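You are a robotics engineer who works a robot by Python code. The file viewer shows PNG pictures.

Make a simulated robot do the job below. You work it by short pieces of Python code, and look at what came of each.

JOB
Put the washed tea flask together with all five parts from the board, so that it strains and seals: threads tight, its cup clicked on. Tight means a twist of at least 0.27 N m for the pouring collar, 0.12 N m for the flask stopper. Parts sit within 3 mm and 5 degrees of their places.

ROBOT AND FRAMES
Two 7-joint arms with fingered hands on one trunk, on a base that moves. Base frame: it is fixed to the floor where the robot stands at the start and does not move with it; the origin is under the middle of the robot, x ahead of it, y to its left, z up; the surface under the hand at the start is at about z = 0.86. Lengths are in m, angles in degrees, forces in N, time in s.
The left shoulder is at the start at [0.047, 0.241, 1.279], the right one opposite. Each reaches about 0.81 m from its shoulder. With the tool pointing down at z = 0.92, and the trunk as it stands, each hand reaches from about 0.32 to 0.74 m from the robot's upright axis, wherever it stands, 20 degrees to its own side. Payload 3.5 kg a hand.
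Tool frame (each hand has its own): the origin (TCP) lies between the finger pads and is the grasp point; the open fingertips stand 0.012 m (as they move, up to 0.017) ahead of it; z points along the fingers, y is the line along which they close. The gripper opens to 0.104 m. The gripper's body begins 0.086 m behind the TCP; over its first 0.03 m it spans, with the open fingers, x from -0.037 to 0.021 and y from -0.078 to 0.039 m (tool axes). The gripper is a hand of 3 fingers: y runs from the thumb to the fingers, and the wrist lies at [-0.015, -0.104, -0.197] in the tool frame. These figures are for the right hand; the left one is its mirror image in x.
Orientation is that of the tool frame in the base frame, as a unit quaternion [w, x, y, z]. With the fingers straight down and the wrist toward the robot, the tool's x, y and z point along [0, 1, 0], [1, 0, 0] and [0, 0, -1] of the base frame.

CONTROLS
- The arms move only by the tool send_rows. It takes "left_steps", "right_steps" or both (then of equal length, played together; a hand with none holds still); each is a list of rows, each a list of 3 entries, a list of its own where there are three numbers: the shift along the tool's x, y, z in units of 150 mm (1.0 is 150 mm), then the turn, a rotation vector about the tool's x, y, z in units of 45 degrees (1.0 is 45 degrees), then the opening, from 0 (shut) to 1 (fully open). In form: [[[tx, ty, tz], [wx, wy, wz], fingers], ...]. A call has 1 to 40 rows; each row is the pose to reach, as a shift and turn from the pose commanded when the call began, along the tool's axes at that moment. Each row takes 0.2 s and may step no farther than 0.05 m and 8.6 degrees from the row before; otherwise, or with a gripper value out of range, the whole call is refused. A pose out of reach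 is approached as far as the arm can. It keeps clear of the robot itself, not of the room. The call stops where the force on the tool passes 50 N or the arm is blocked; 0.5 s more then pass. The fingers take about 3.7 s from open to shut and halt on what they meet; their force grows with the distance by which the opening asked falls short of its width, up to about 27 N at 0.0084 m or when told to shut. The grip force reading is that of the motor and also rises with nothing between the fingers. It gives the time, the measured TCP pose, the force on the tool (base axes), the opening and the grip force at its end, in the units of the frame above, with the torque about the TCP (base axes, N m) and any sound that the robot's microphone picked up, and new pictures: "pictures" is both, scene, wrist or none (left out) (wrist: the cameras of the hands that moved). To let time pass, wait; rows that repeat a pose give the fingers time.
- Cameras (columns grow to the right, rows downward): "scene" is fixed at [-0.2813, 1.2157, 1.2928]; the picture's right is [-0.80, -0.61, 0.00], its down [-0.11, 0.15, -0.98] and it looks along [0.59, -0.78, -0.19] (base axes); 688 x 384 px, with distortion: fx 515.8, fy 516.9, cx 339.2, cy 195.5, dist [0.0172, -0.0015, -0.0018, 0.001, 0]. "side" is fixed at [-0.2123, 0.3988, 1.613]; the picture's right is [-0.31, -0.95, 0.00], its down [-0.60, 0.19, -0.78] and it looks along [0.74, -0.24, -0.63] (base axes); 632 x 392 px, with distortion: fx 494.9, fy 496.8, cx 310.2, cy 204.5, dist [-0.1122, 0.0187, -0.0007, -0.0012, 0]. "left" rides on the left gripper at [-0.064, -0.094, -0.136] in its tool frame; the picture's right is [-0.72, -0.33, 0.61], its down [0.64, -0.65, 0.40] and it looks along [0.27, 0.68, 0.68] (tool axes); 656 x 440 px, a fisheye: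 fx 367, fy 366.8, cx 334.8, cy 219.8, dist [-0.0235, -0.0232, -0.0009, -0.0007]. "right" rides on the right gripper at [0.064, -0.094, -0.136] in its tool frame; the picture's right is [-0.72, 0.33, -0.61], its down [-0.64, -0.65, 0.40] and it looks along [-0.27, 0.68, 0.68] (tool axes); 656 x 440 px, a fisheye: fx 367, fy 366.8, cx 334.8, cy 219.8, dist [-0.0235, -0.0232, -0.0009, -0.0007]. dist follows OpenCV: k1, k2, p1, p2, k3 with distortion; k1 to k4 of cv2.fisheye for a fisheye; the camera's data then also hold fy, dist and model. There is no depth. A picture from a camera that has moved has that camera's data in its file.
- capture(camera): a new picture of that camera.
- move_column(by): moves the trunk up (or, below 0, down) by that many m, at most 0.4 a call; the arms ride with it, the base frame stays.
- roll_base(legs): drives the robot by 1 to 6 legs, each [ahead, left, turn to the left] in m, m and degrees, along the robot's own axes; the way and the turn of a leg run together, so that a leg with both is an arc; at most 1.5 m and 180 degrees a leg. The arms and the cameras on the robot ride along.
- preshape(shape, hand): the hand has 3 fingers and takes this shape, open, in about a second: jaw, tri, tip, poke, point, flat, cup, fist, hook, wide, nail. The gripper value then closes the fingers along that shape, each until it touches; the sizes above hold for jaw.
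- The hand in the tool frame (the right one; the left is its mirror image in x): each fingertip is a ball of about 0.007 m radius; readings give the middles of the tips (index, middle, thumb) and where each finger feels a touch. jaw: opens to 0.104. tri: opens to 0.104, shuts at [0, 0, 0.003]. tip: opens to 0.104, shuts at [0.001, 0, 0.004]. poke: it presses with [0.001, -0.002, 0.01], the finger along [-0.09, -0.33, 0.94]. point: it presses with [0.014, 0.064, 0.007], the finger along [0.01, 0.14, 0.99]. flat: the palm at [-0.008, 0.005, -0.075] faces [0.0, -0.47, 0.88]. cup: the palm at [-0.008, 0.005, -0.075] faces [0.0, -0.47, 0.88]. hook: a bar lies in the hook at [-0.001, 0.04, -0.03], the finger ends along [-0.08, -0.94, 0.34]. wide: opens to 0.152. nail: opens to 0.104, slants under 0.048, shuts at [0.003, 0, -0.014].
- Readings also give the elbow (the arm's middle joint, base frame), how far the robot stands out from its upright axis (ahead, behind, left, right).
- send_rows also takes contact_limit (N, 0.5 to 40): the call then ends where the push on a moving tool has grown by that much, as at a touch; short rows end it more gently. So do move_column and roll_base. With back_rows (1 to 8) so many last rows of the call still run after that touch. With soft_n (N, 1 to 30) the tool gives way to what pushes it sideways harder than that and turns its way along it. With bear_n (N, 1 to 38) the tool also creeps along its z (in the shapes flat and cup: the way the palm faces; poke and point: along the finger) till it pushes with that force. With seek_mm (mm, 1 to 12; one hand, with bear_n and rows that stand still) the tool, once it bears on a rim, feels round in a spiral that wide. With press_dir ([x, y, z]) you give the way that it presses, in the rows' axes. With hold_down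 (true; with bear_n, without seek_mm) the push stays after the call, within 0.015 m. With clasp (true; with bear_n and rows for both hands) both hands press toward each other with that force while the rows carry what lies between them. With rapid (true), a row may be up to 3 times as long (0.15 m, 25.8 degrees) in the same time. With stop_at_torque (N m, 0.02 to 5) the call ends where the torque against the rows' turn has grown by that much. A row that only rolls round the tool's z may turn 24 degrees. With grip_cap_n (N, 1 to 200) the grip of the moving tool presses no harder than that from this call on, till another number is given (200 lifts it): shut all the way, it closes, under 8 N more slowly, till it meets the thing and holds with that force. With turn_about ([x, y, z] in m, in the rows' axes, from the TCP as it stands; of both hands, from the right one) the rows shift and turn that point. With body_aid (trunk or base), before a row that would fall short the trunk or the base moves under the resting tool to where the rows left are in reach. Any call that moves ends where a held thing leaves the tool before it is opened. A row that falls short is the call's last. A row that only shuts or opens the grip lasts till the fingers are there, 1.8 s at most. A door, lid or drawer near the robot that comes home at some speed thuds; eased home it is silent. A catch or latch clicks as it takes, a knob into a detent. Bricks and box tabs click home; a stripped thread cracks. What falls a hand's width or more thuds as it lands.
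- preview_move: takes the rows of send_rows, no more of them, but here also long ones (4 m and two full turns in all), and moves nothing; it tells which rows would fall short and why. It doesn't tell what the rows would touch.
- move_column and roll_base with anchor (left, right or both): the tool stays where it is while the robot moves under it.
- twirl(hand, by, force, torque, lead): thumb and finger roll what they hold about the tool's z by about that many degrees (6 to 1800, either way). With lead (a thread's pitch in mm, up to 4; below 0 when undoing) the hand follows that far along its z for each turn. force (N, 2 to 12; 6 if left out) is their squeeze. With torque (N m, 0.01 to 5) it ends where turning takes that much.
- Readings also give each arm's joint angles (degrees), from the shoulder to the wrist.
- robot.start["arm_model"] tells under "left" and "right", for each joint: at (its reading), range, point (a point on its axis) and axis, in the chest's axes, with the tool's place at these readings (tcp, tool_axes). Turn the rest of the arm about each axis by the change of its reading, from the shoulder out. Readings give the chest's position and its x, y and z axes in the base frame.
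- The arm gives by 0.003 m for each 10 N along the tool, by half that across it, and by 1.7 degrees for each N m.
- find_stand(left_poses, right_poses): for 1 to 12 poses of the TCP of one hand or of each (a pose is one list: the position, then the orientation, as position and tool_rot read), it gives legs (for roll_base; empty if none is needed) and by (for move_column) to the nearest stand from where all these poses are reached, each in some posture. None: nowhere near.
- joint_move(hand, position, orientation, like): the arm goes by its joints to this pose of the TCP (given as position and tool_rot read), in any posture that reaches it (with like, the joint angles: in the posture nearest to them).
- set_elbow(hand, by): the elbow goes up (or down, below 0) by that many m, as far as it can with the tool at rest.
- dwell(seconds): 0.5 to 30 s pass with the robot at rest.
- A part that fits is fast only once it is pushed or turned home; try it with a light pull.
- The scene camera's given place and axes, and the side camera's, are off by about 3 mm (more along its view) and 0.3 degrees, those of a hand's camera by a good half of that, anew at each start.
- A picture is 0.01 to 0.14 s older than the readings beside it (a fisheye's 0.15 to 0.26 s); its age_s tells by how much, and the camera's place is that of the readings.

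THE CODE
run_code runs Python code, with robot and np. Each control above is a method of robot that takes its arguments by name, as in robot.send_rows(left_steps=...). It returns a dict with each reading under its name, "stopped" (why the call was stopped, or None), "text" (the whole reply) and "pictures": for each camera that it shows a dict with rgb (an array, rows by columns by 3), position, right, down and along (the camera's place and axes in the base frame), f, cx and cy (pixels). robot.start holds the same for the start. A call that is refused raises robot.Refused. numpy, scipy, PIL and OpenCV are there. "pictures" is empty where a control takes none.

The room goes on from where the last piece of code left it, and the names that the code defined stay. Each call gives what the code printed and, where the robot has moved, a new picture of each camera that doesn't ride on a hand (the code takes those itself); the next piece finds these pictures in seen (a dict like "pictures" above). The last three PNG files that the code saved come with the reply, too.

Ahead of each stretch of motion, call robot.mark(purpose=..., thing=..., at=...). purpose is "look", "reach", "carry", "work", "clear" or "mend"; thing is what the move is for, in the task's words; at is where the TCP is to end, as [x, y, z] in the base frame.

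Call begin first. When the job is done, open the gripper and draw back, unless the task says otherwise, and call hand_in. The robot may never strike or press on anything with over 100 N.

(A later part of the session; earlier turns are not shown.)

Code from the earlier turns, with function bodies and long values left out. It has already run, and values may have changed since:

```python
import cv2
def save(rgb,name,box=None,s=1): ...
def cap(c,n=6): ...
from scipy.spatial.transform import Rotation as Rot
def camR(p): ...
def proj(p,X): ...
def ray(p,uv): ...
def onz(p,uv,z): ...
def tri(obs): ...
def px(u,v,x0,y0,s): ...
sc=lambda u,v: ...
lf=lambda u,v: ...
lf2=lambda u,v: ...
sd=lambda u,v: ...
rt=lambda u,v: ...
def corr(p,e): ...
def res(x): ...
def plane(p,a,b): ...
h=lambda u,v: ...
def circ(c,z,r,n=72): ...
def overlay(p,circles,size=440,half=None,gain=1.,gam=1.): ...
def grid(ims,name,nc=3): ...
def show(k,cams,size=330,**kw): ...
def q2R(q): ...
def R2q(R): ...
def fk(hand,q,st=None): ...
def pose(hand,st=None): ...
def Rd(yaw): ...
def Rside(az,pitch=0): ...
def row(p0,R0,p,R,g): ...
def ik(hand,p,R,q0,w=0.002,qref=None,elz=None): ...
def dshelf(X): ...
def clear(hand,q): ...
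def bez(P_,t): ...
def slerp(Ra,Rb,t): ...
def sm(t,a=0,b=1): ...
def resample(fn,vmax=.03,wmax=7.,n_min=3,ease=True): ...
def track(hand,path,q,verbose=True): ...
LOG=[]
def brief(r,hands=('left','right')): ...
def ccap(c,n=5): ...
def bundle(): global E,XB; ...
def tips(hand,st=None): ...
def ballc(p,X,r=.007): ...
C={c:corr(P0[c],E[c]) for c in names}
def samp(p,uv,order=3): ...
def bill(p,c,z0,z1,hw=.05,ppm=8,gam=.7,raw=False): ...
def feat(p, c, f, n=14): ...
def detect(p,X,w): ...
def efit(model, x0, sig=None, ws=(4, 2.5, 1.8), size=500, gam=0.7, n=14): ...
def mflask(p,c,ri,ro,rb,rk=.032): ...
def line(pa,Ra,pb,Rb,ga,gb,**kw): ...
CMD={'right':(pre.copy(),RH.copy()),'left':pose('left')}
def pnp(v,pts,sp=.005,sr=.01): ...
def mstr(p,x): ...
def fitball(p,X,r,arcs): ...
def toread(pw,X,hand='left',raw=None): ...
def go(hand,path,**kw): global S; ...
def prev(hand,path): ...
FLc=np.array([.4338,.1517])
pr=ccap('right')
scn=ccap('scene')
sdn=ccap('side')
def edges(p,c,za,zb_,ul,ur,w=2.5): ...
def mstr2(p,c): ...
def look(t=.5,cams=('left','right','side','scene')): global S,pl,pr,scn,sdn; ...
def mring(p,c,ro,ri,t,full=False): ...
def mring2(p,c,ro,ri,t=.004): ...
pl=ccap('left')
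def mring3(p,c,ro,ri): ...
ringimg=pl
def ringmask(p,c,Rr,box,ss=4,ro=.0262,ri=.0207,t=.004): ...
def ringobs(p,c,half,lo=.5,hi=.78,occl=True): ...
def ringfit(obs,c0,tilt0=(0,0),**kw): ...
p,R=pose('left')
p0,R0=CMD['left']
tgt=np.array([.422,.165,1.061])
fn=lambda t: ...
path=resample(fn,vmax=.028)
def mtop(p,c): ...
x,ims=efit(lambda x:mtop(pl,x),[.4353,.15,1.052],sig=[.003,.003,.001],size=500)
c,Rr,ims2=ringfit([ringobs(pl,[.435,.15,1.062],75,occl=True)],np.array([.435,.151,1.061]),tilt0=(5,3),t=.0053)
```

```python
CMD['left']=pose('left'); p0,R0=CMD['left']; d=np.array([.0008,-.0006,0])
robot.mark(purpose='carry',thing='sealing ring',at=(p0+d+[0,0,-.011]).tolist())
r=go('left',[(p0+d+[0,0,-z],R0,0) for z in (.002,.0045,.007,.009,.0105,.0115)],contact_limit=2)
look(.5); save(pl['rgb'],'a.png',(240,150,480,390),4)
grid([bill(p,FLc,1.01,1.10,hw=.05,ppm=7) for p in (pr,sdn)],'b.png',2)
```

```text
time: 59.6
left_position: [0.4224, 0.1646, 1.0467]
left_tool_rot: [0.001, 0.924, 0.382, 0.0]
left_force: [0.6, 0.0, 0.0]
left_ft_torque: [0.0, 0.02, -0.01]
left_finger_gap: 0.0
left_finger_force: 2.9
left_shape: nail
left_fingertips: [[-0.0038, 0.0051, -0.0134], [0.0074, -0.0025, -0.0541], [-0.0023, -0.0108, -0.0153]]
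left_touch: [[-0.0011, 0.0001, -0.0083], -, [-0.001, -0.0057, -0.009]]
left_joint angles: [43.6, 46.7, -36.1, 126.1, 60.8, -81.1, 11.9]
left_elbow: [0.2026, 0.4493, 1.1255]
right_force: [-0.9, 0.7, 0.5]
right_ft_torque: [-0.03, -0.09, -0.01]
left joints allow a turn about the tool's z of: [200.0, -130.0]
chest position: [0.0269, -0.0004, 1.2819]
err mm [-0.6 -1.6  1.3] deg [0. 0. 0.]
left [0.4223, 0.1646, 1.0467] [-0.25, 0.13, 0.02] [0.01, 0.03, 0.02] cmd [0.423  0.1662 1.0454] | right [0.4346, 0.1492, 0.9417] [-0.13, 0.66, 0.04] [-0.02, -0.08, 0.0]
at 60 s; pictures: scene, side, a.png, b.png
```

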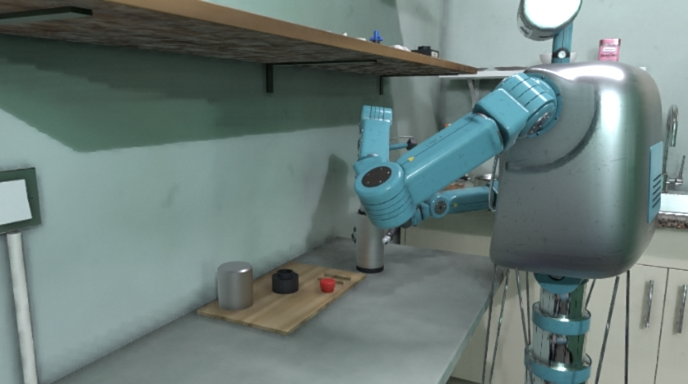

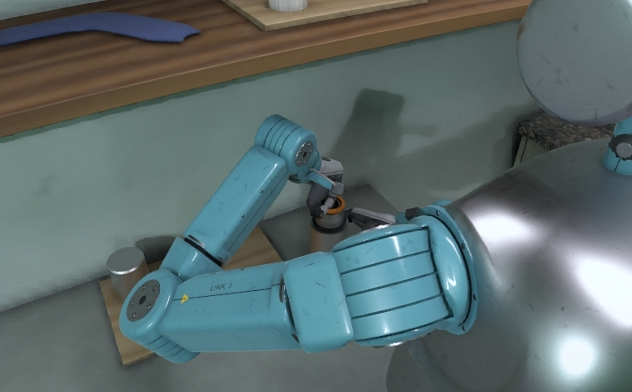

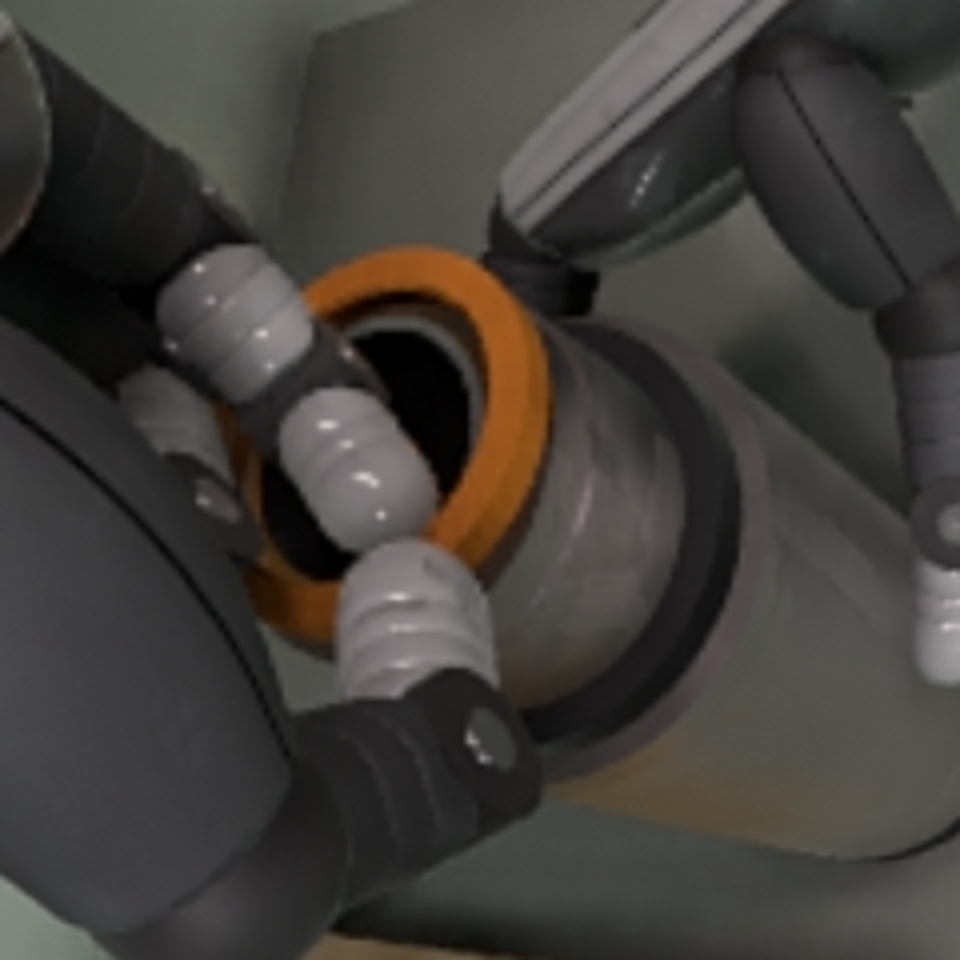

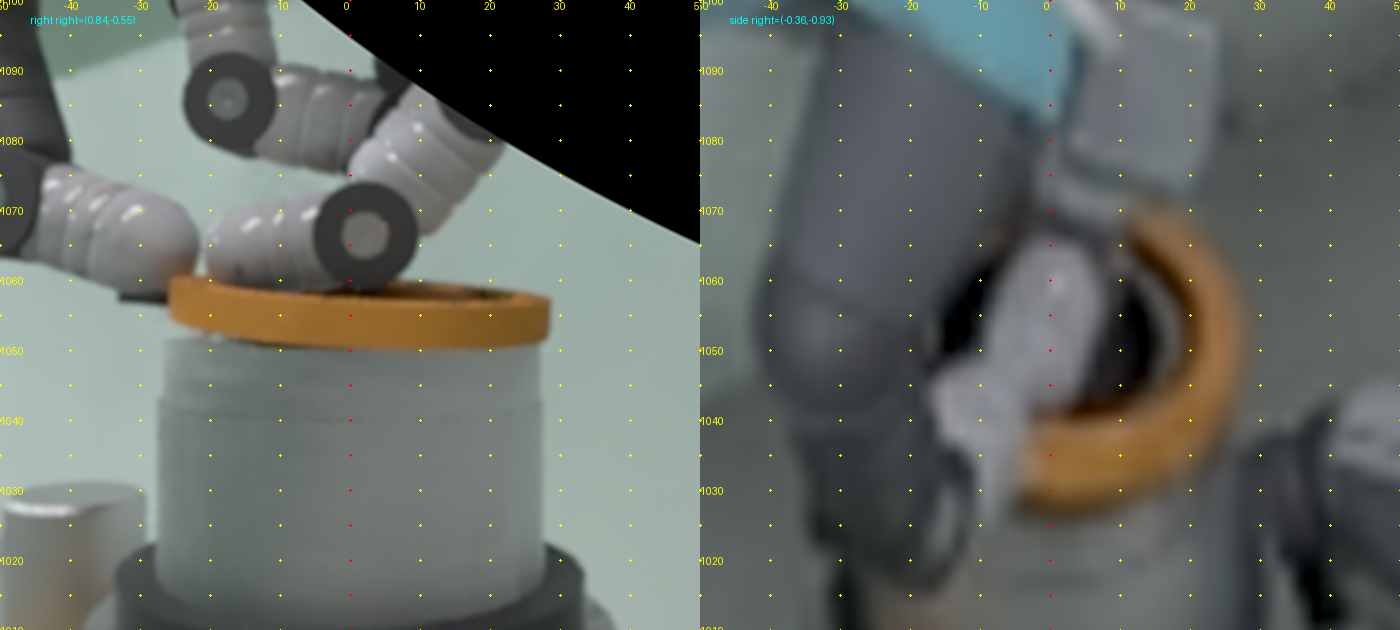

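```python
p0,R0=CMD['left']; a=p0+[-.0004,.0014,-.0012]
r=go('left',[(a,R0,0),(a,R0,0),(a,R0,.09)])
look(0); save(pl['rgb'],'a.png',(240,150,480,390),4)
grid([bill(p,FLc,1.01,1.10,hw=.05,ppm=7) for p in (pr,sdn)],'b.png',2)
```

```text
time: 61.8
left_position: [0.4221, 0.1661, 1.0439]
left_tool_rot: [0.0, 0.924, 0.382, 0.0]
left_force: [0.7, -0.5, 0.2]
left_mean force: [0.12, 0.21, 0.16]
left_ft_torque: [0.01, 0.02, 0.02]
left_finger_gap: 0.0098
left_finger_force: 0.1
left_shape: nail
left_fingertips: [[-0.0028, 0.0119, -0.013], [0.0084, -0.0041, -0.049], [-0.0018, -0.0132, -0.0141]]
left_joint angles: [43.3, 47.2, -35.9, 126.2, 61.0, -80.7, 11.6]
left_elbow: [0.2006, 0.4504, 1.1278]
right_force: [-0.3, -0.1, 0.3]
right_ft_torque: [-0.03, -0.07, 0.04]
left joints allow a turn about the tool's z of: [200.0, -130.0]
chest position: [0.0268, -0.0004, 1.2819]
err mm [-0.5 -1.5 -0.3] deg [0.11 0.04 0.  ]
left [0.4221, 0.1661, 1.0439] [0.12, 0.21, 0.16] [0.01, 0.02, 0.02] cmd [0.4226 0.1676 1.0442] | right [0.4346, 0.149, 0.9417] [-0.08, 0.17, -0.02] [-0.03, -0.07, 0.04]
at 62 s; pictures: scene, side, a.png, b.png
```

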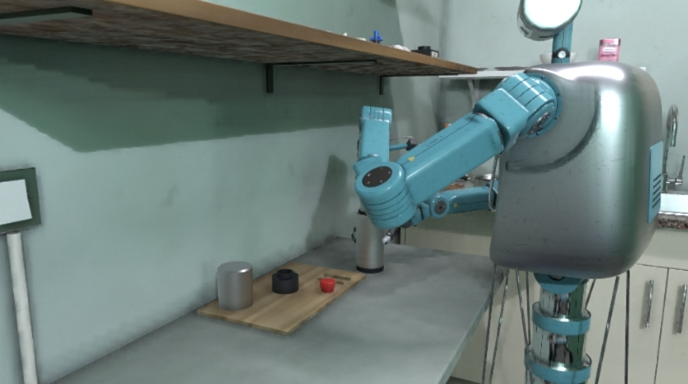

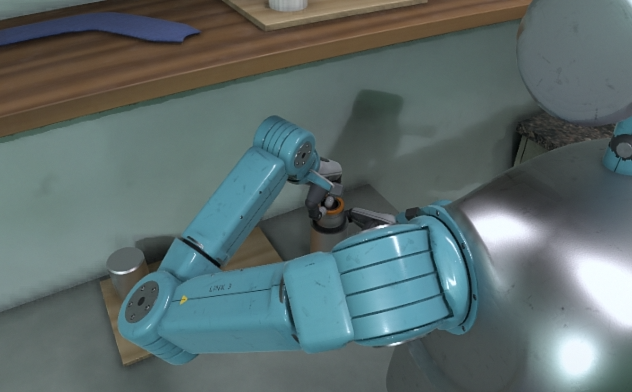

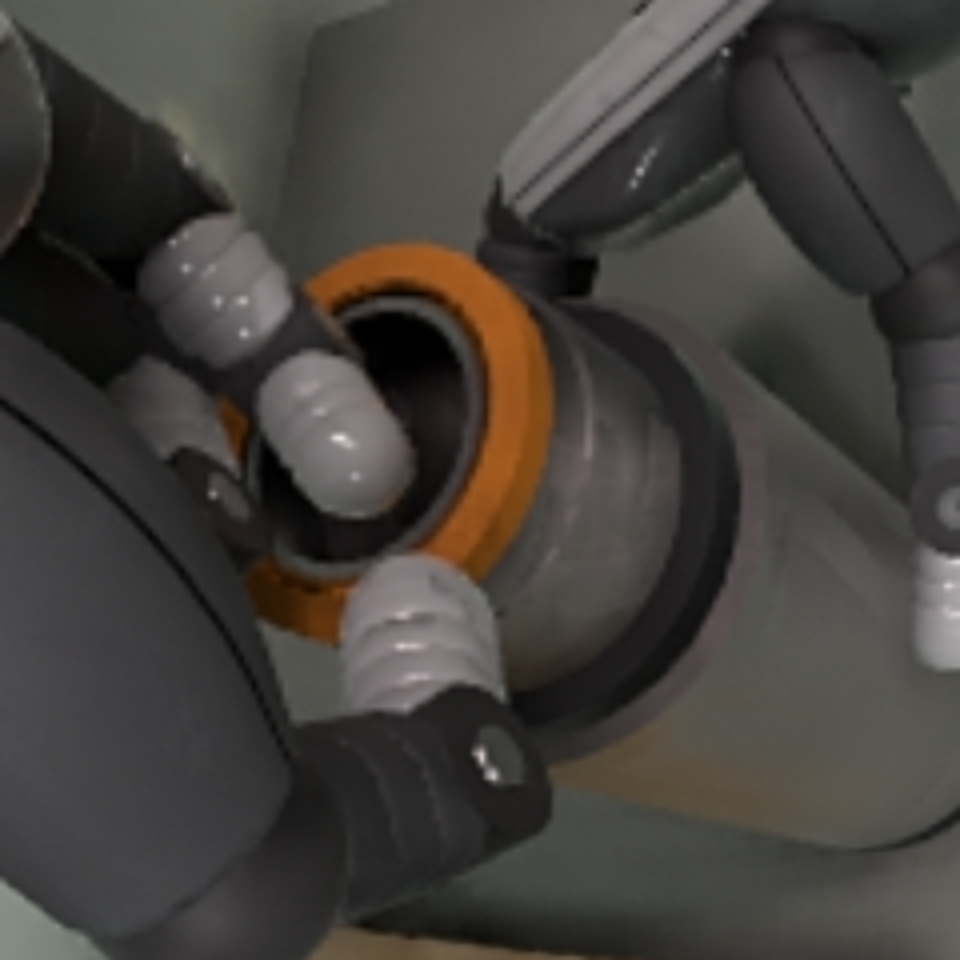

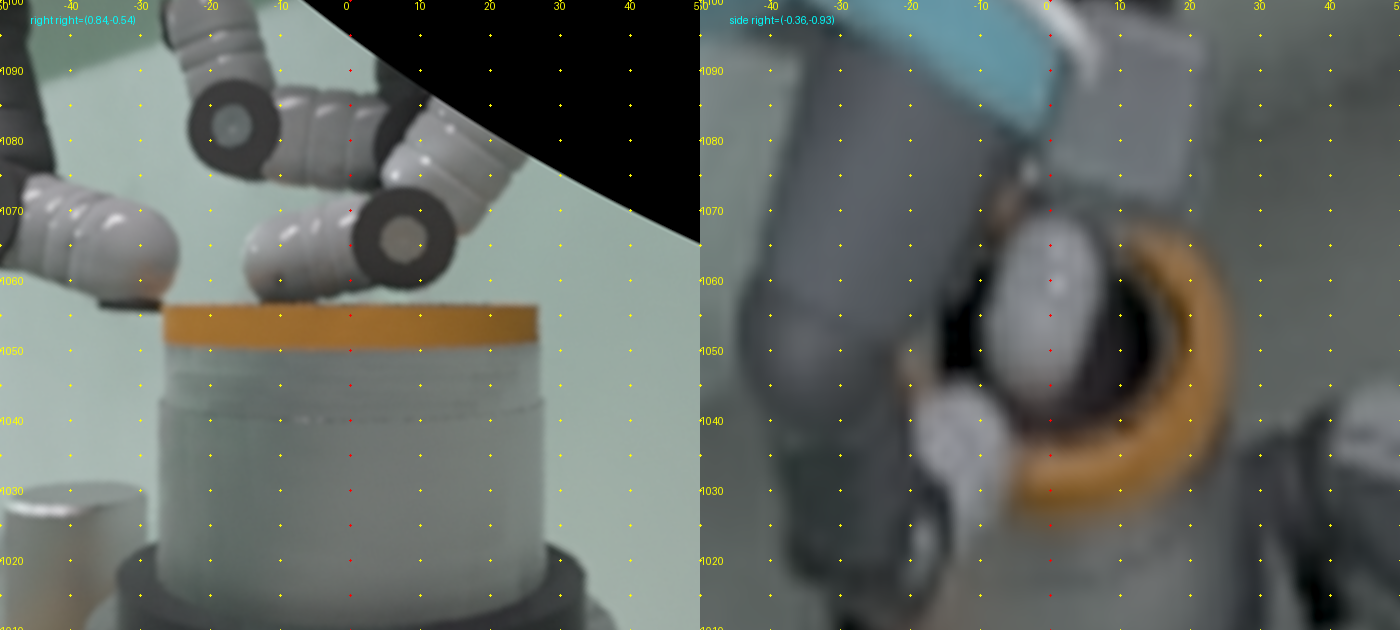

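```python
CMD['left']=pose('left'); p0,R0=CMD['left']; tgt=np.array([.4875,.409,.935])
up=[(p0+[0,0,z]-R0[:,1]*y,R0,g) for z,y,g in ((.003,.001,.11),(.010,.001,.12))]
p1=up[-1][0]
fn=lambda t:(bez([p1,p1+[0,0,.035],p1+[.03,.12,.04],tgt+[0,0,.11],tgt],t),slerp(R0,Rd(0),sm(t,.15,.9)),.12+.78*t)
path=up+resample(fn,vmax=.03)
robot.mark(purpose='reach',thing='pouring collar',at=tgt.tolist())
r=go('left',path)
S=robot.preshape(shape='jaw',hand='left'); brief(S,('left',))
look(0); save(pl['rgb'],'a.png',None,2)
grid([bill(p,FLc,1.01,1.10,hw=.05,ppm=7) for p in (pr,sdn)],'b.png',2)
```

```text
time: 65.5
left_position: [0.4881, 0.4099, 0.9355]
left_tool_rot: [0.003, 0.707, 0.707, 0.001]
left_force: [0.4, -0.1, 0.0]
left_ft_torque: [-0.01, 0.03, -0.01]
left_finger_gap: 0.0958
left_finger_force: 0.0
left_shape: nail
left_fingertips: [[0.0001, 0.0536, 0.0037], [0.0094, -0.0038, -0.0468], [0.0004, -0.0545, 0.0025]]
left_joint angles: [20.0, 62.3, -23.0, 102.2, 47.7, -56.3, 25.8]
left_elbow: [0.1117, 0.5015, 1.1456]
right_force: [0.8, 0.7, 0.8]
right_ft_torque: [0.0, 0.02, -0.03]
left joints allow a turn about the tool's z of: [120.0, -170.0]
chest position: [0.0269, -0.0003, 1.2819]
err mm [0.6 0.9 0.5] deg [-0.16 -0.32  0.  ]
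time: 66.4
left_position: [0.4882, 0.41, 0.936]
left_tool_rot: [0.003, 0.707, 0.707, 0.001]
left_force: [0.1, -1.1, 0.5]
left_ft_torque: [0.0, 0.0, -0.03]
left_finger_gap: 0.0952
left_finger_force: 0.0
left_shape: jaw
left_fingertips: [[-0.0057, 0.0553, 0.004], [0.0105, 0.0517, 0.0045], [0.0007, -0.0585, 0.0021]]
left_joint angles: [20.1, 62.3, -23.0, 102.2, 47.7, -56.4, 25.9]
left_elbow: [0.1117, 0.5015, 1.1456]
right_force: [0.8, 0.0, 0.6]
right_ft_torque: [-0.06, -0.02, 0.0]
chest position: [0.0269, -0.0004, 1.2819]
left [0.4882, 0.41, 0.936] None [0.0, 0.0, -0.03] cmd [0.4875 0.409  0.935 ] | right [0.4347, 0.1491, 0.9417] None [-0.06, -0.02, 0.0]
at 67 s; pictures: scene, side, a.png, b.png
```

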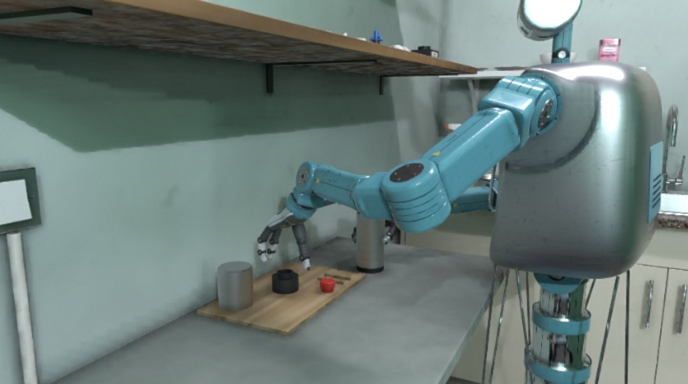

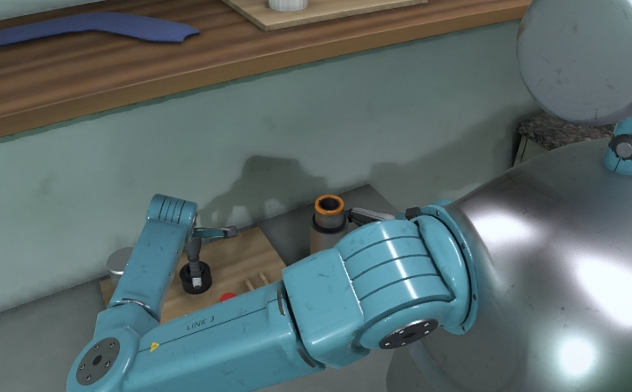

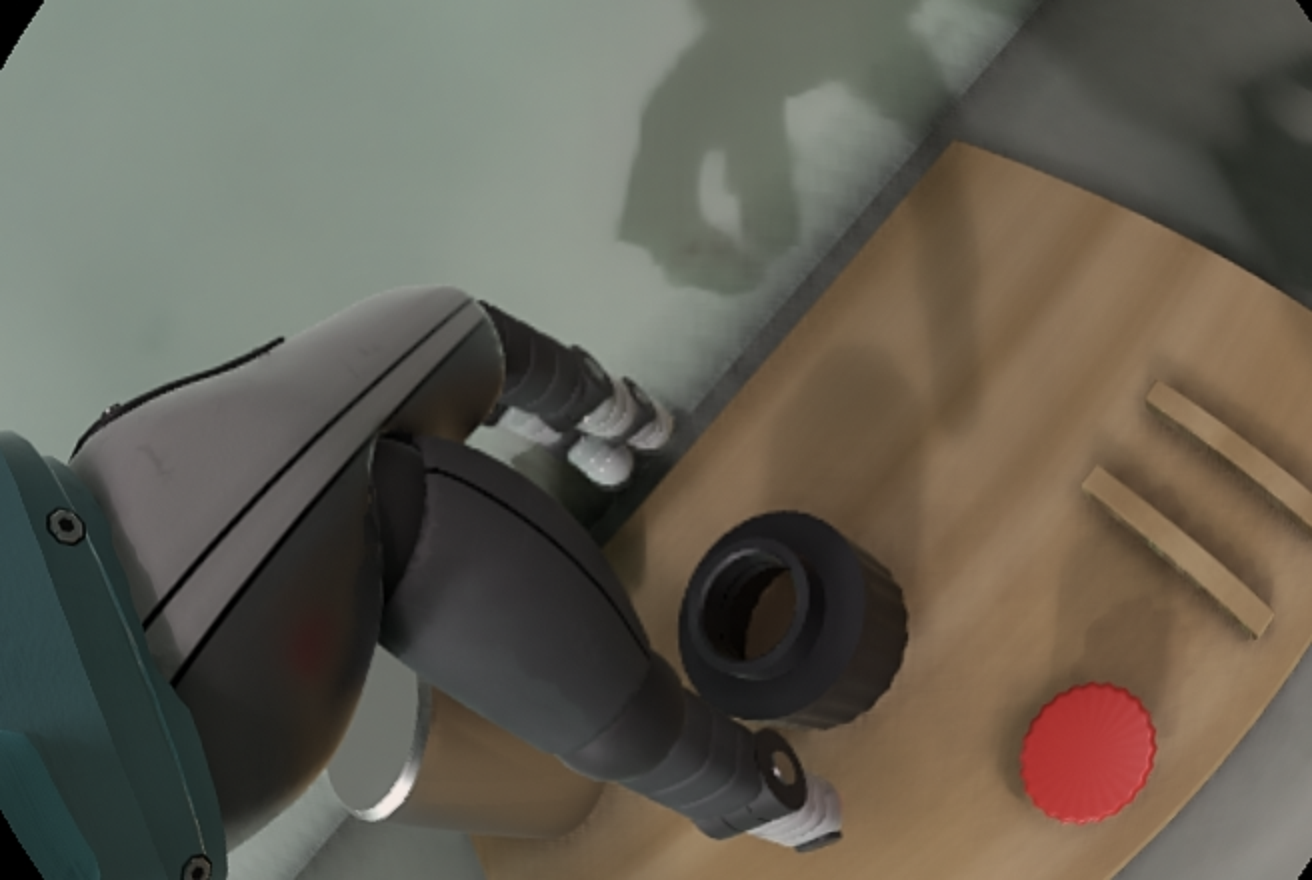

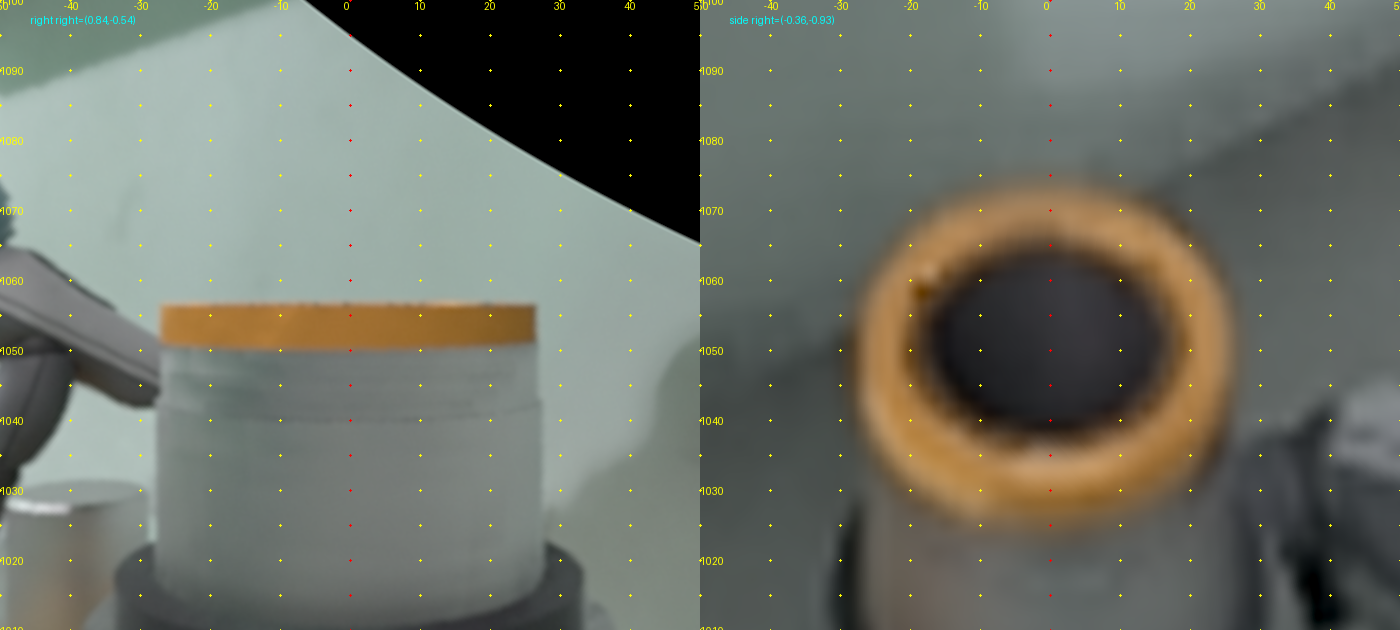

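```python
def mcol(p,c,ro,hs,ht,rt_,arc=(90,250)):  # c at the bottom
    return [(p,c,('c',0,ro,-55,80)),(p,c,('c',hs,ro,*arc)),(p,c,('s',.004,hs-.004,ro,1)),(p,c,('c',ht,rt_,-80,80))]
plc=pl
x,ims=efit(lambda x:mcol(pl,[x[0],x[1],.870],*x[2:6])+mcol(C['left'],[x[6],x[7],.871],*x[2:6])+mcol(C['side'],[x[6],x[7],.871],*x[2:6])+mcol(scn,[x[6],x[7],.871],*x[2:6],arc=(80,110))+[(scn,[x[6],x[7],.871],('s',.004,.028,x[2],-1))],[.488,.411,.0295,.032,.042,.014,.4878,.4101],size=450,gam=.5)
grid(ims,'a.png',2); xc=x
def mstop(p,c,r,ht): return [(p,c,('c',ht-.001,r,100,260)),(p,c,('c',ht-.012,r,-80,80))]
x,ims=efit(lambda x:mstop(pl,[x[0],x[1],.870],x[2],.023),[.4072,.360,.017],size=450); xst=x
grid([bill(scn,xc[6:8],.85,.93,hw=.04,ppm=8,gam=.5),bill(pl,xc[:2],.85,.93,hw=.04,ppm=8,gam=.5)],'b.png',2)
```

```text
fit [0.4889 0.4103 0.0301 0.0327 0.0422 0.0153 0.4885 0.4103] rms 0.27 sd mm [0.103  0.0948 0.071  0.2391 0.2804 0.1534 0.1226 0.0774]
fit [0.4075 0.359  0.0169] rms 0.63 sd mm [0.0897 0.0795 0.0616]
at 67 s; pictures: a.png, b.png
```

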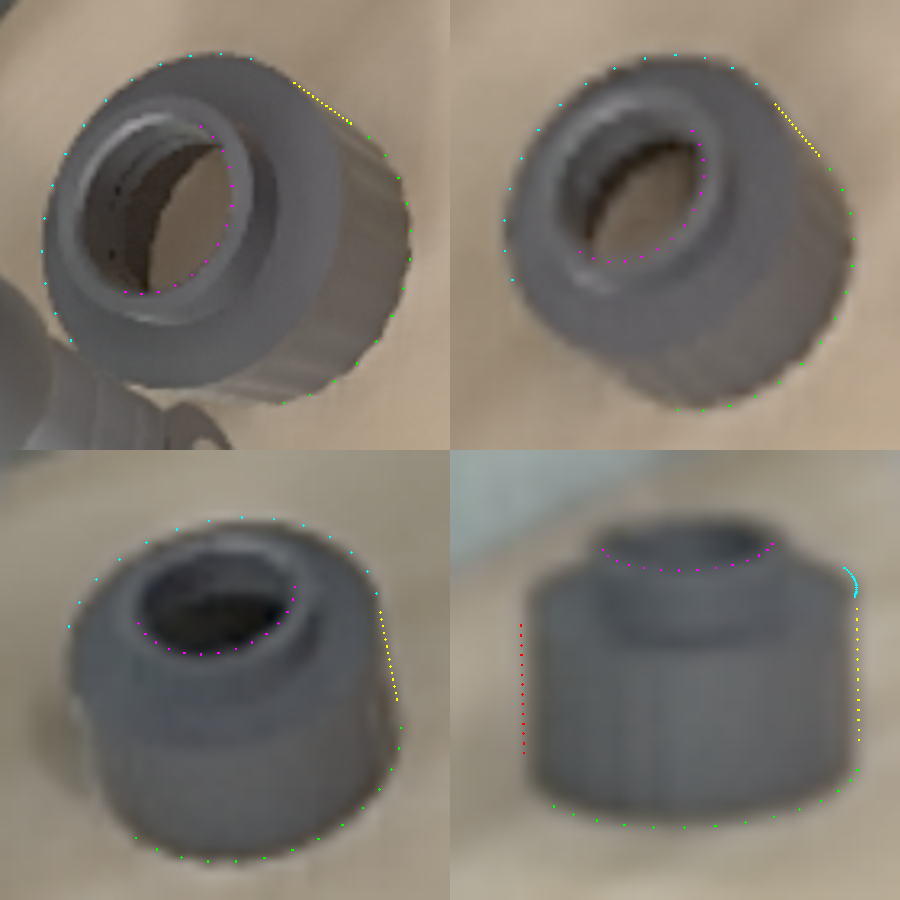

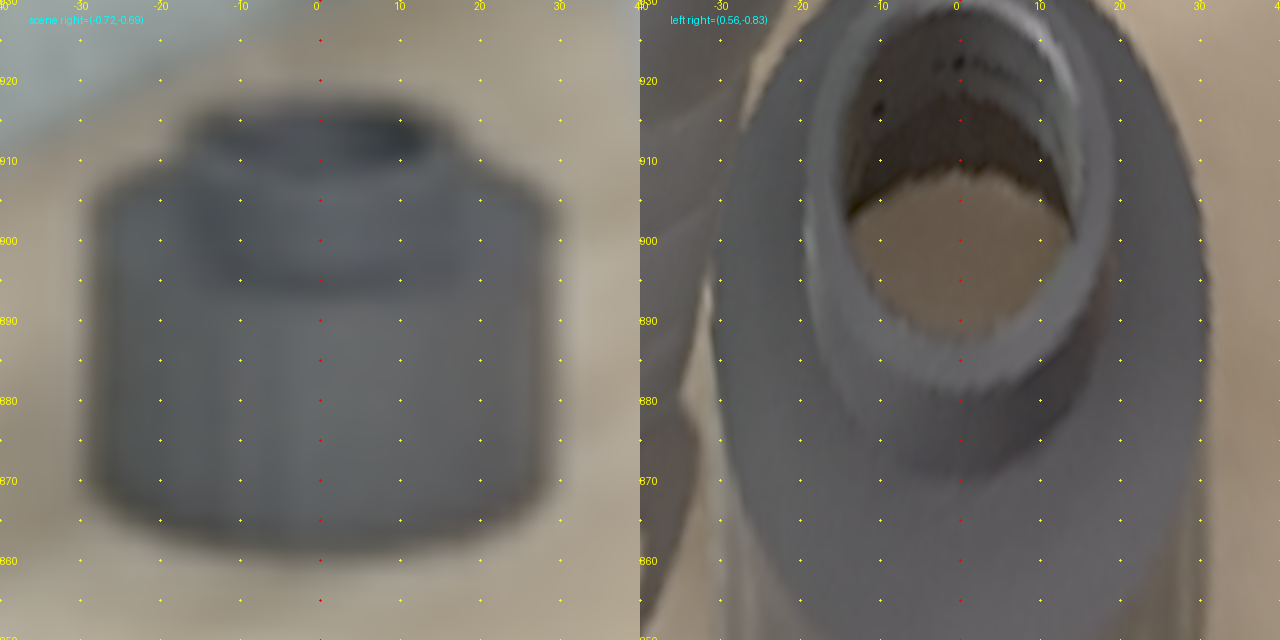

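```python
p0,R0=CMD['left']; pm,Rm=pose('left')
CMD['left']=((p0+pm)/2,slerp(R0,Rm,.5)); p0,R0=CMD['left']
g=np.array([.4887,.4102,.8935])-Rd(0)@[.0012,0,0]
robot.mark(purpose='reach',thing='pouring collar',at=g.tolist())
r=go('left',line(p0,R0,g,Rd(0),.92,.66,vmax=.011)+[(g,Rd(0),0)],grip_cap_n=22)
look(0); save(pl['rgb'],'a.png',(240,180,480,420),4)
x,ims=efit(lambda x:[(pl,[x[0],x[1],.870],f) for f in (('c',0,.0301,-30,80),('c',.0327,.0301,70,130),('s',.004,.028,.0301,1),('c',.0422,.0153,-60,80))],[.4889,.4103],size=450,gam=.5)
p,R=pose('left'); print(R.T@(np.r_[x,.870]-p))
```

```text
time: 70.0
left_position: [0.4887, 0.409, 0.8937]
left_tool_rot: [-0.002, 0.708, 0.706, 0.001]
left_force: [1.2, 0.2, -0.4]
left_ft_torque: [0.04, -0.01, 0.0]
left_finger_gap: 0.0514
left_finger_force: 21.9
left_shape: jaw
left_fingertips: [[-0.0058, 0.034, 0.0038], [0.012, 0.0333, 0.0041], [-0.0005, -0.0336, 0.0033]]
left_touch: [[-0.005, 0.0302, 0.0043], [0.0103, 0.0299, 0.0034], [-0.0005, -0.029, 0.0032]]
left_joint angles: [18.8, 58.2, -25.2, 97.0, 43.9, -52.1, 24.3]
left_elbow: [0.1144, 0.4896, 1.1246]
right_force: [0.6, 0.5, -0.3]
right_ft_torque: [-0.07, -0.05, 0.02]
left joints allow a turn about the tool's z of: [100.0, -160.0]
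chest position: [0.0269, -0.0004, 1.2819]
err mm [ 0.  -0.   0.2] deg [ 0.24  0.08 -0.16]
left [0.4887, 0.409, 0.8937] None [0.04, -0.01, 0.0] cmd [0.4887 0.409  0.8935] | right [0.4346, 0.1491, 0.9417] None [-0.07, -0.05, 0.02]
fit [0.489  0.4107] rms 0.57 sd mm [0.0714 0.0427]
[0.0016 0.0004 0.0237]
at 70 s; pictures: scene, side, a.png
```

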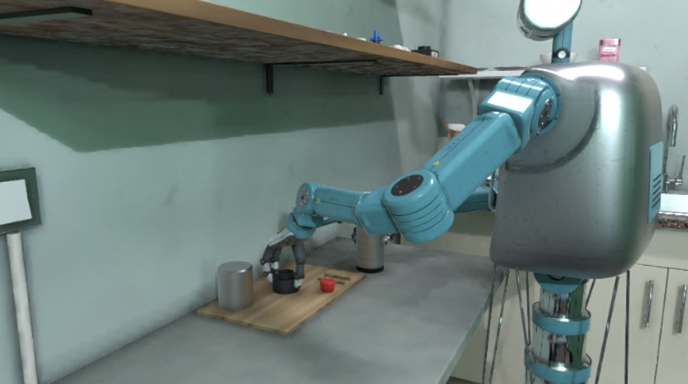

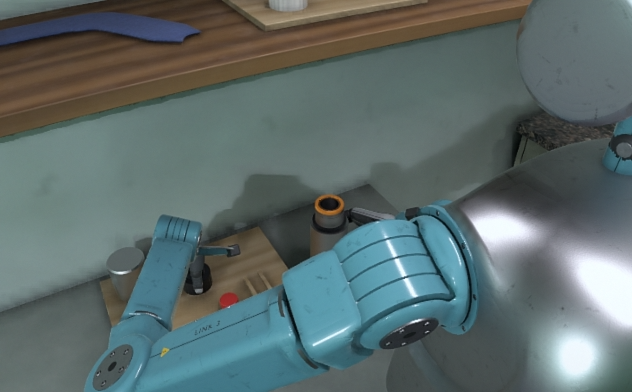

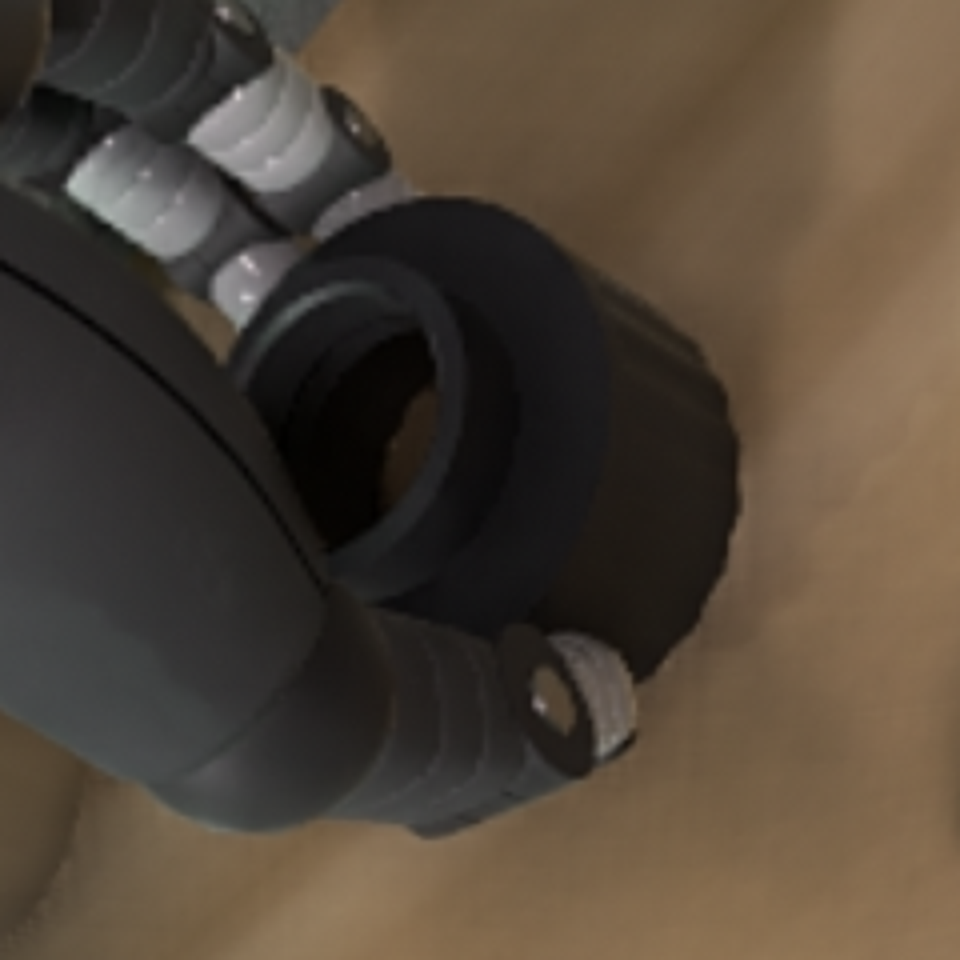

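```python
AX=np.array([.4355,.150]); OC=np.array([.0015,.0004,0])
p0,R0=CMD['left']; tgt=np.r_[AX,1.086]-R0@OC
fn=lambda t:(bez([p0,p0+[0,0,.13],tgt+[.04,.19,.012],tgt+[0.01,.04,.016],tgt],t),R0,0)
path=resample(fn,vmax=.032); print([a[0].round(3).tolist() for a in path[-7:]])
prev('left',path+[(np.r_[AX,1.053]-Rd(y)@OC,Rd(y),0) for y in range(0,181,20)])
robot.mark(purpose='carry',thing='pouring collar',at=tgt.tolist())
r=go('left',path)
look(.5)
grid([bill(p,FLc,.99,1.12,hw=.045,ppm=6) for p in (pl,pr,sdn)],'b.png',3)
```

```text
[[0.464, 0.285, 1.078], [0.458, 0.257, 1.086], [0.452, 0.228, 1.091], [0.446, 0.198, 1.093], [0.441, 0.173, 1.091], [0.437, 0.156, 1.089], [0.435, 0.148, 1.086]]
every row is in reach
left fingertips at the last pose, as now bent (base frame): [[0.402, 0.156, 1.05], [0.402, 0.138, 1.05], [0.47, 0.15, 1.051]]
time: 73.5
left_position: [0.4349, 0.1476, 1.0876]
left_tool_rot: [-0.002, 0.707, 0.707, -0.001]
left_force: [0.3, -1.0, -1.2]
left_ft_torque: [-0.01, -0.05, 0.0]
left_finger_gap: 0.0499
left_finger_force: 22.2
left_shape: jaw
left_fingertips: [[-0.0058, 0.034, 0.0038], [0.012, 0.0333, 0.0041], [-0.0005, -0.0336, 0.0033]]
left_touch: [[-0.005, 0.0307, 0.004], [0.0093, 0.0299, 0.0039], [-0.0007, -0.0286, 0.0032]]
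left_joint angles: [64.5, 38.7, -55.8, 130.6, 42.7, -106.1, 68.9]
left_elbow: [0.2727, 0.4134, 1.1692]
right_force: [0.3, -0.8, 0.6]
right_ft_torque: [-0.08, 0.0, 0.01]
left joints allow a turn about the tool's z of: [240.0, -120.0]
chest position: [0.0269, -0.0004, 1.282]
err mm [-0.2 -0.9  1.6] deg [0.08 0.24 0.  ]
left [0.435, 0.1475, 1.0881] [0.11, -0.05, -0.53] [-0.01, 0.01, 0.01] cmd [0.4351 0.1485 1.086 ] | right [0.4346, 0.1491, 0.9417] [0.31, 0.18, -0.64] [-0.02, -0.03, 0.02]
at 74 s; pictures: scene, side, b.png
```

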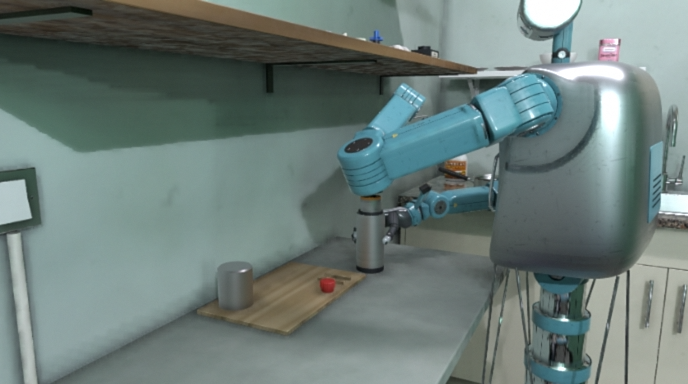

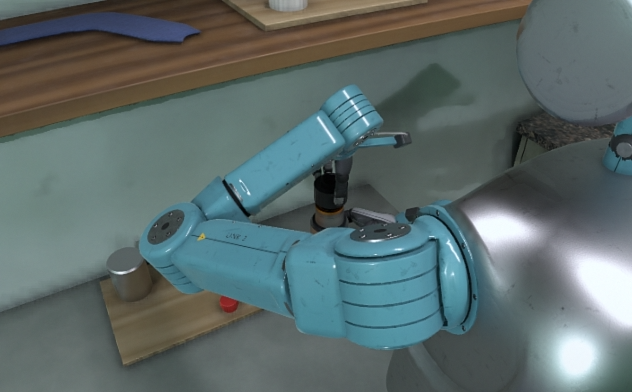

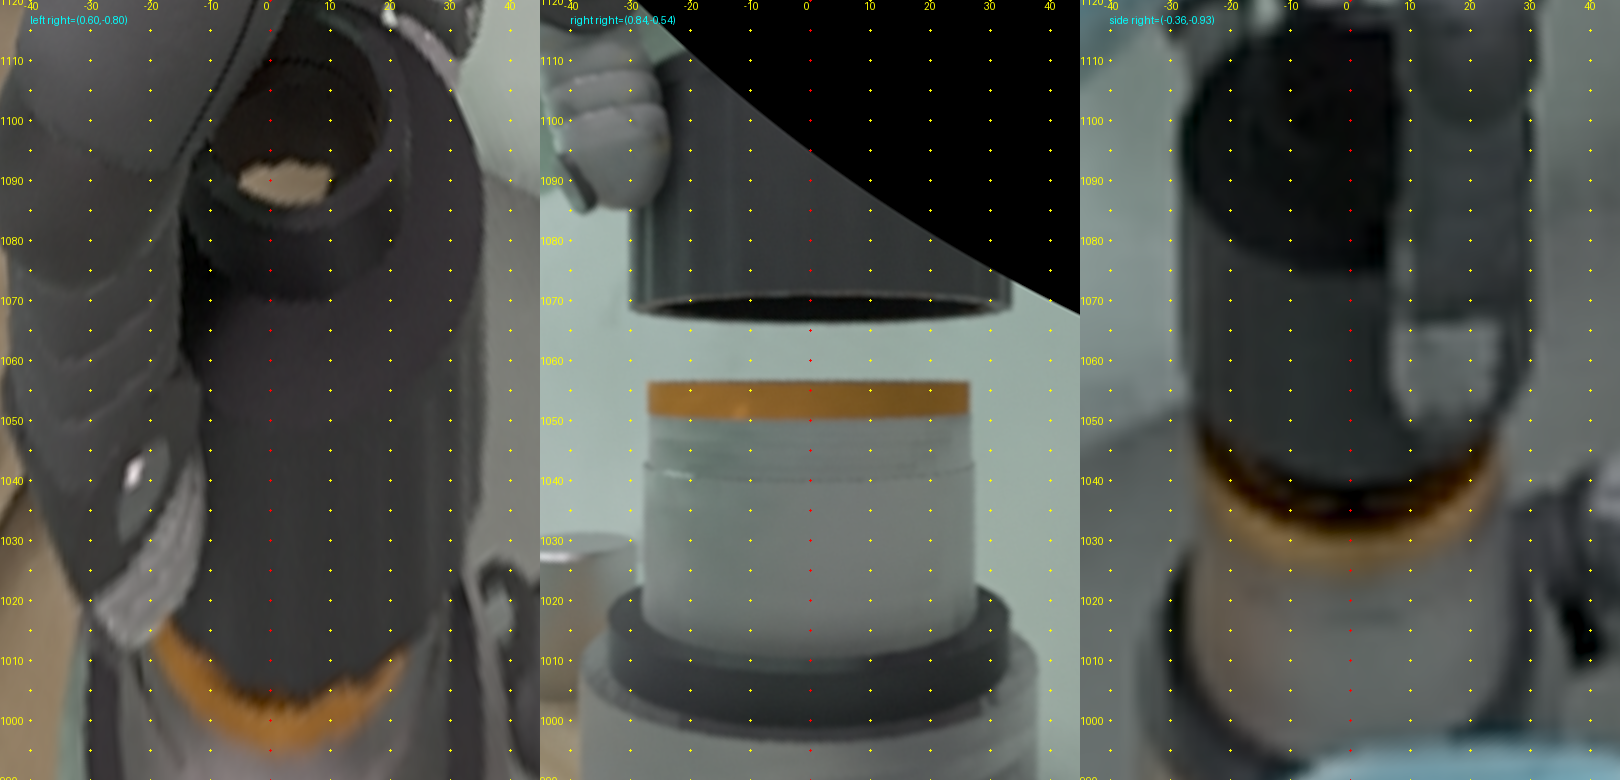

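```python
p0,R0=CMD['left']; a=p0+[-.0008,.0018,0]
path=[(np.r_[a[:2],z],R0,0) for z in (1.083,1.080,1.077,1.074,1.071,1.068,1.065,1.062,1.059,1.057,1.055,1.053,1.051,1.0495,1.048,1.0465,1.045,1.0435)]
robot.mark(purpose='carry',thing='pouring collar',at=[a[0],a[1],1.05])
r=go('left',path,contact_limit=4)
look(0)
grid([bill(p,FLc,.99,1.10,hw=.045,ppm=6) for p in (pl,pr,sdn)],'b.png',3)
```

```text
time: 77.5
left_position: [0.4342, 0.1479, 1.0538]
left_tool_rot: [-0.002, 0.708, 0.707, -0.001]
left_force: [0.1, 0.3, 0.6]
left_ft_torque: [0.04, -0.06, -0.02]
left_finger_gap: 0.0498
left_finger_force: 22.0
left_shape: jaw
left_fingertips: [[-0.0058, 0.034, 0.0038], [0.0104, 0.0335, 0.0039], [-0.0005, -0.0336, 0.0033]]
left_touch: [[-0.0052, 0.0302, 0.0043], [0.0084, 0.0304, 0.0045], [0.0003, -0.0287, 0.0034]]
left_joint angles: [60.0, 40.2, -58.3, 130.5, 37.5, -101.8, 68.8]
left_elbow: [0.2584, 0.4164, 1.1539]
right_force: [0.5, 0.2, 0.1]
right_ft_torque: [-0.03, -0.01, 0.0]
left joints allow a turn about the tool's z of: [240.0, -90.0]
chest position: [0.0268, -0.0003, 1.282]
stopped in row 15 (left hand): the force on the tool changed by as much as was asked; the commanded pose now lies on the row's line, as far along as the tool got
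(cmd resynced)
err mm [-0.1 -2.4 10.3] deg [ 0.08  0.24 -0.08]
left [0.4342, 0.1479, 1.0538] None [0.04, -0.06, -0.02] cmd [0.4342 0.1479 1.0538] | right [0.4345, 0.1491, 0.9417] None [-0.03, -0.01, 0.0]
at 78 s; pictures: scene, side, b.png
```

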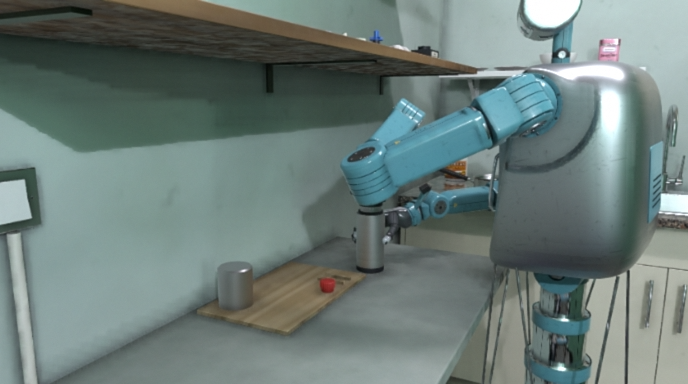

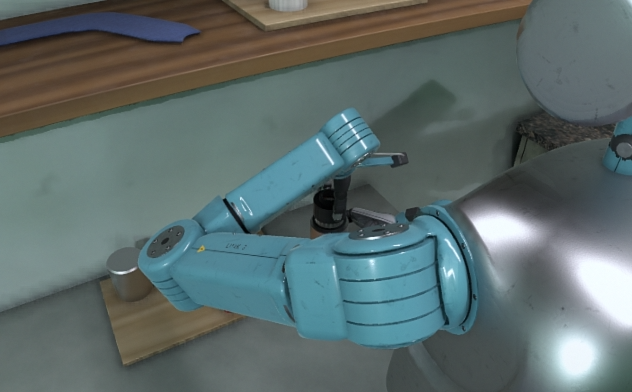

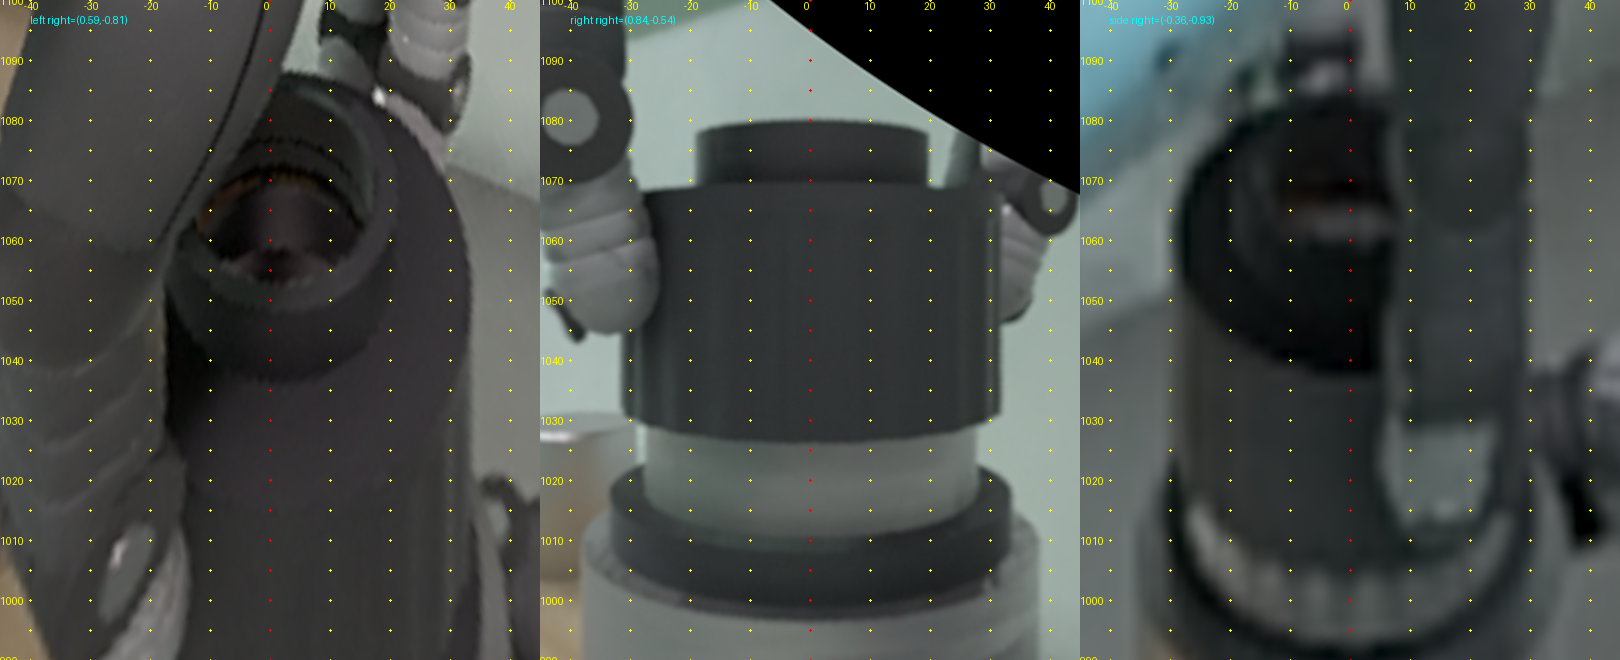

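```python
def yawof(R): return np.degrees(np.arctan2(-R[1,1],R[0,1]))
def roll(angs,g,about,**kw):
    global S
    p0,R0=pose('left')
    rows=[[[0,0,0],[0,0,float(a)/45],float(g)] for a in angs]
    r=robot.send_rows(left_steps=rows,turn_about=[float(v) for v in about],**kw); S=r; LOG.append(r); brief(r,('left',))
    CMD['left']=pose('left'); p,R=pose('left'); print('yaw',round(yawof(R),1),'axis',p+R@about,'z',R[:,2]); return r
def shot(z0=.99,z1=1.10): grid([bill(p,FLc,z0,z1,hw=.045,ppm=6) for p in (pl,pr,sdn)],'b.png',3)
robot.mark(purpose='work',thing='pouring collar',at=S['left_position'])
angs=np.cumsum([2,4]+[6.5]*20+[4,2])
r=roll(angs,0,OC,bear_n=4,stop_at_torque=.18,grip_cap_n=16)
look(0); shot()
```

```text
time: 82.8
left_position: [0.4332, 0.1516, 1.0514]
left_tool_rot: [0.002, 0.899, -0.438, -0.001]
left_force: [0.7, -1.9, 3.7]
left_ft_torque: [0.0, -0.01, 0.04]
left_finger_gap: 0.052
left_finger_force: 16.1
left_shape: jaw
left_fingertips: [[-0.0058, 0.034, 0.0038], [0.0104, 0.0335, 0.0039], [-0.0005, -0.0336, 0.0033]]
left_touch: [[-0.004, 0.03, 0.0045], [0.0096, 0.0305, 0.0036], [-0.0001, -0.0299, 0.0032]]
left_joint angles: [71.6, 29.3, -58.4, 79.7, 105.1, -108.0, -88.8]
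left_elbow: [0.3075, 0.3673, 1.1877]
right_force: [-1.5, 1.6, 0.6]
right_ft_torque: [-0.03, -0.05, -0.04]
left joints allow a turn about the tool's z of: [100.0, -240.0]
chest position: [0.0266, -0.0005, 1.282]
yaw 142.0 axis [0.4338 0.1502 1.0514] z [-0.0035 -0.0027 -1.    ]
left [0.4332, 0.1516, 1.0514] None [0.0, -0.01, 0.04] cmd [0.4332 0.1516 1.0514] | right [0.4343, 0.1496, 0.9417] None [-0.03, -0.05, -0.04]
at 83 s; pictures: scene, side, b.png
```

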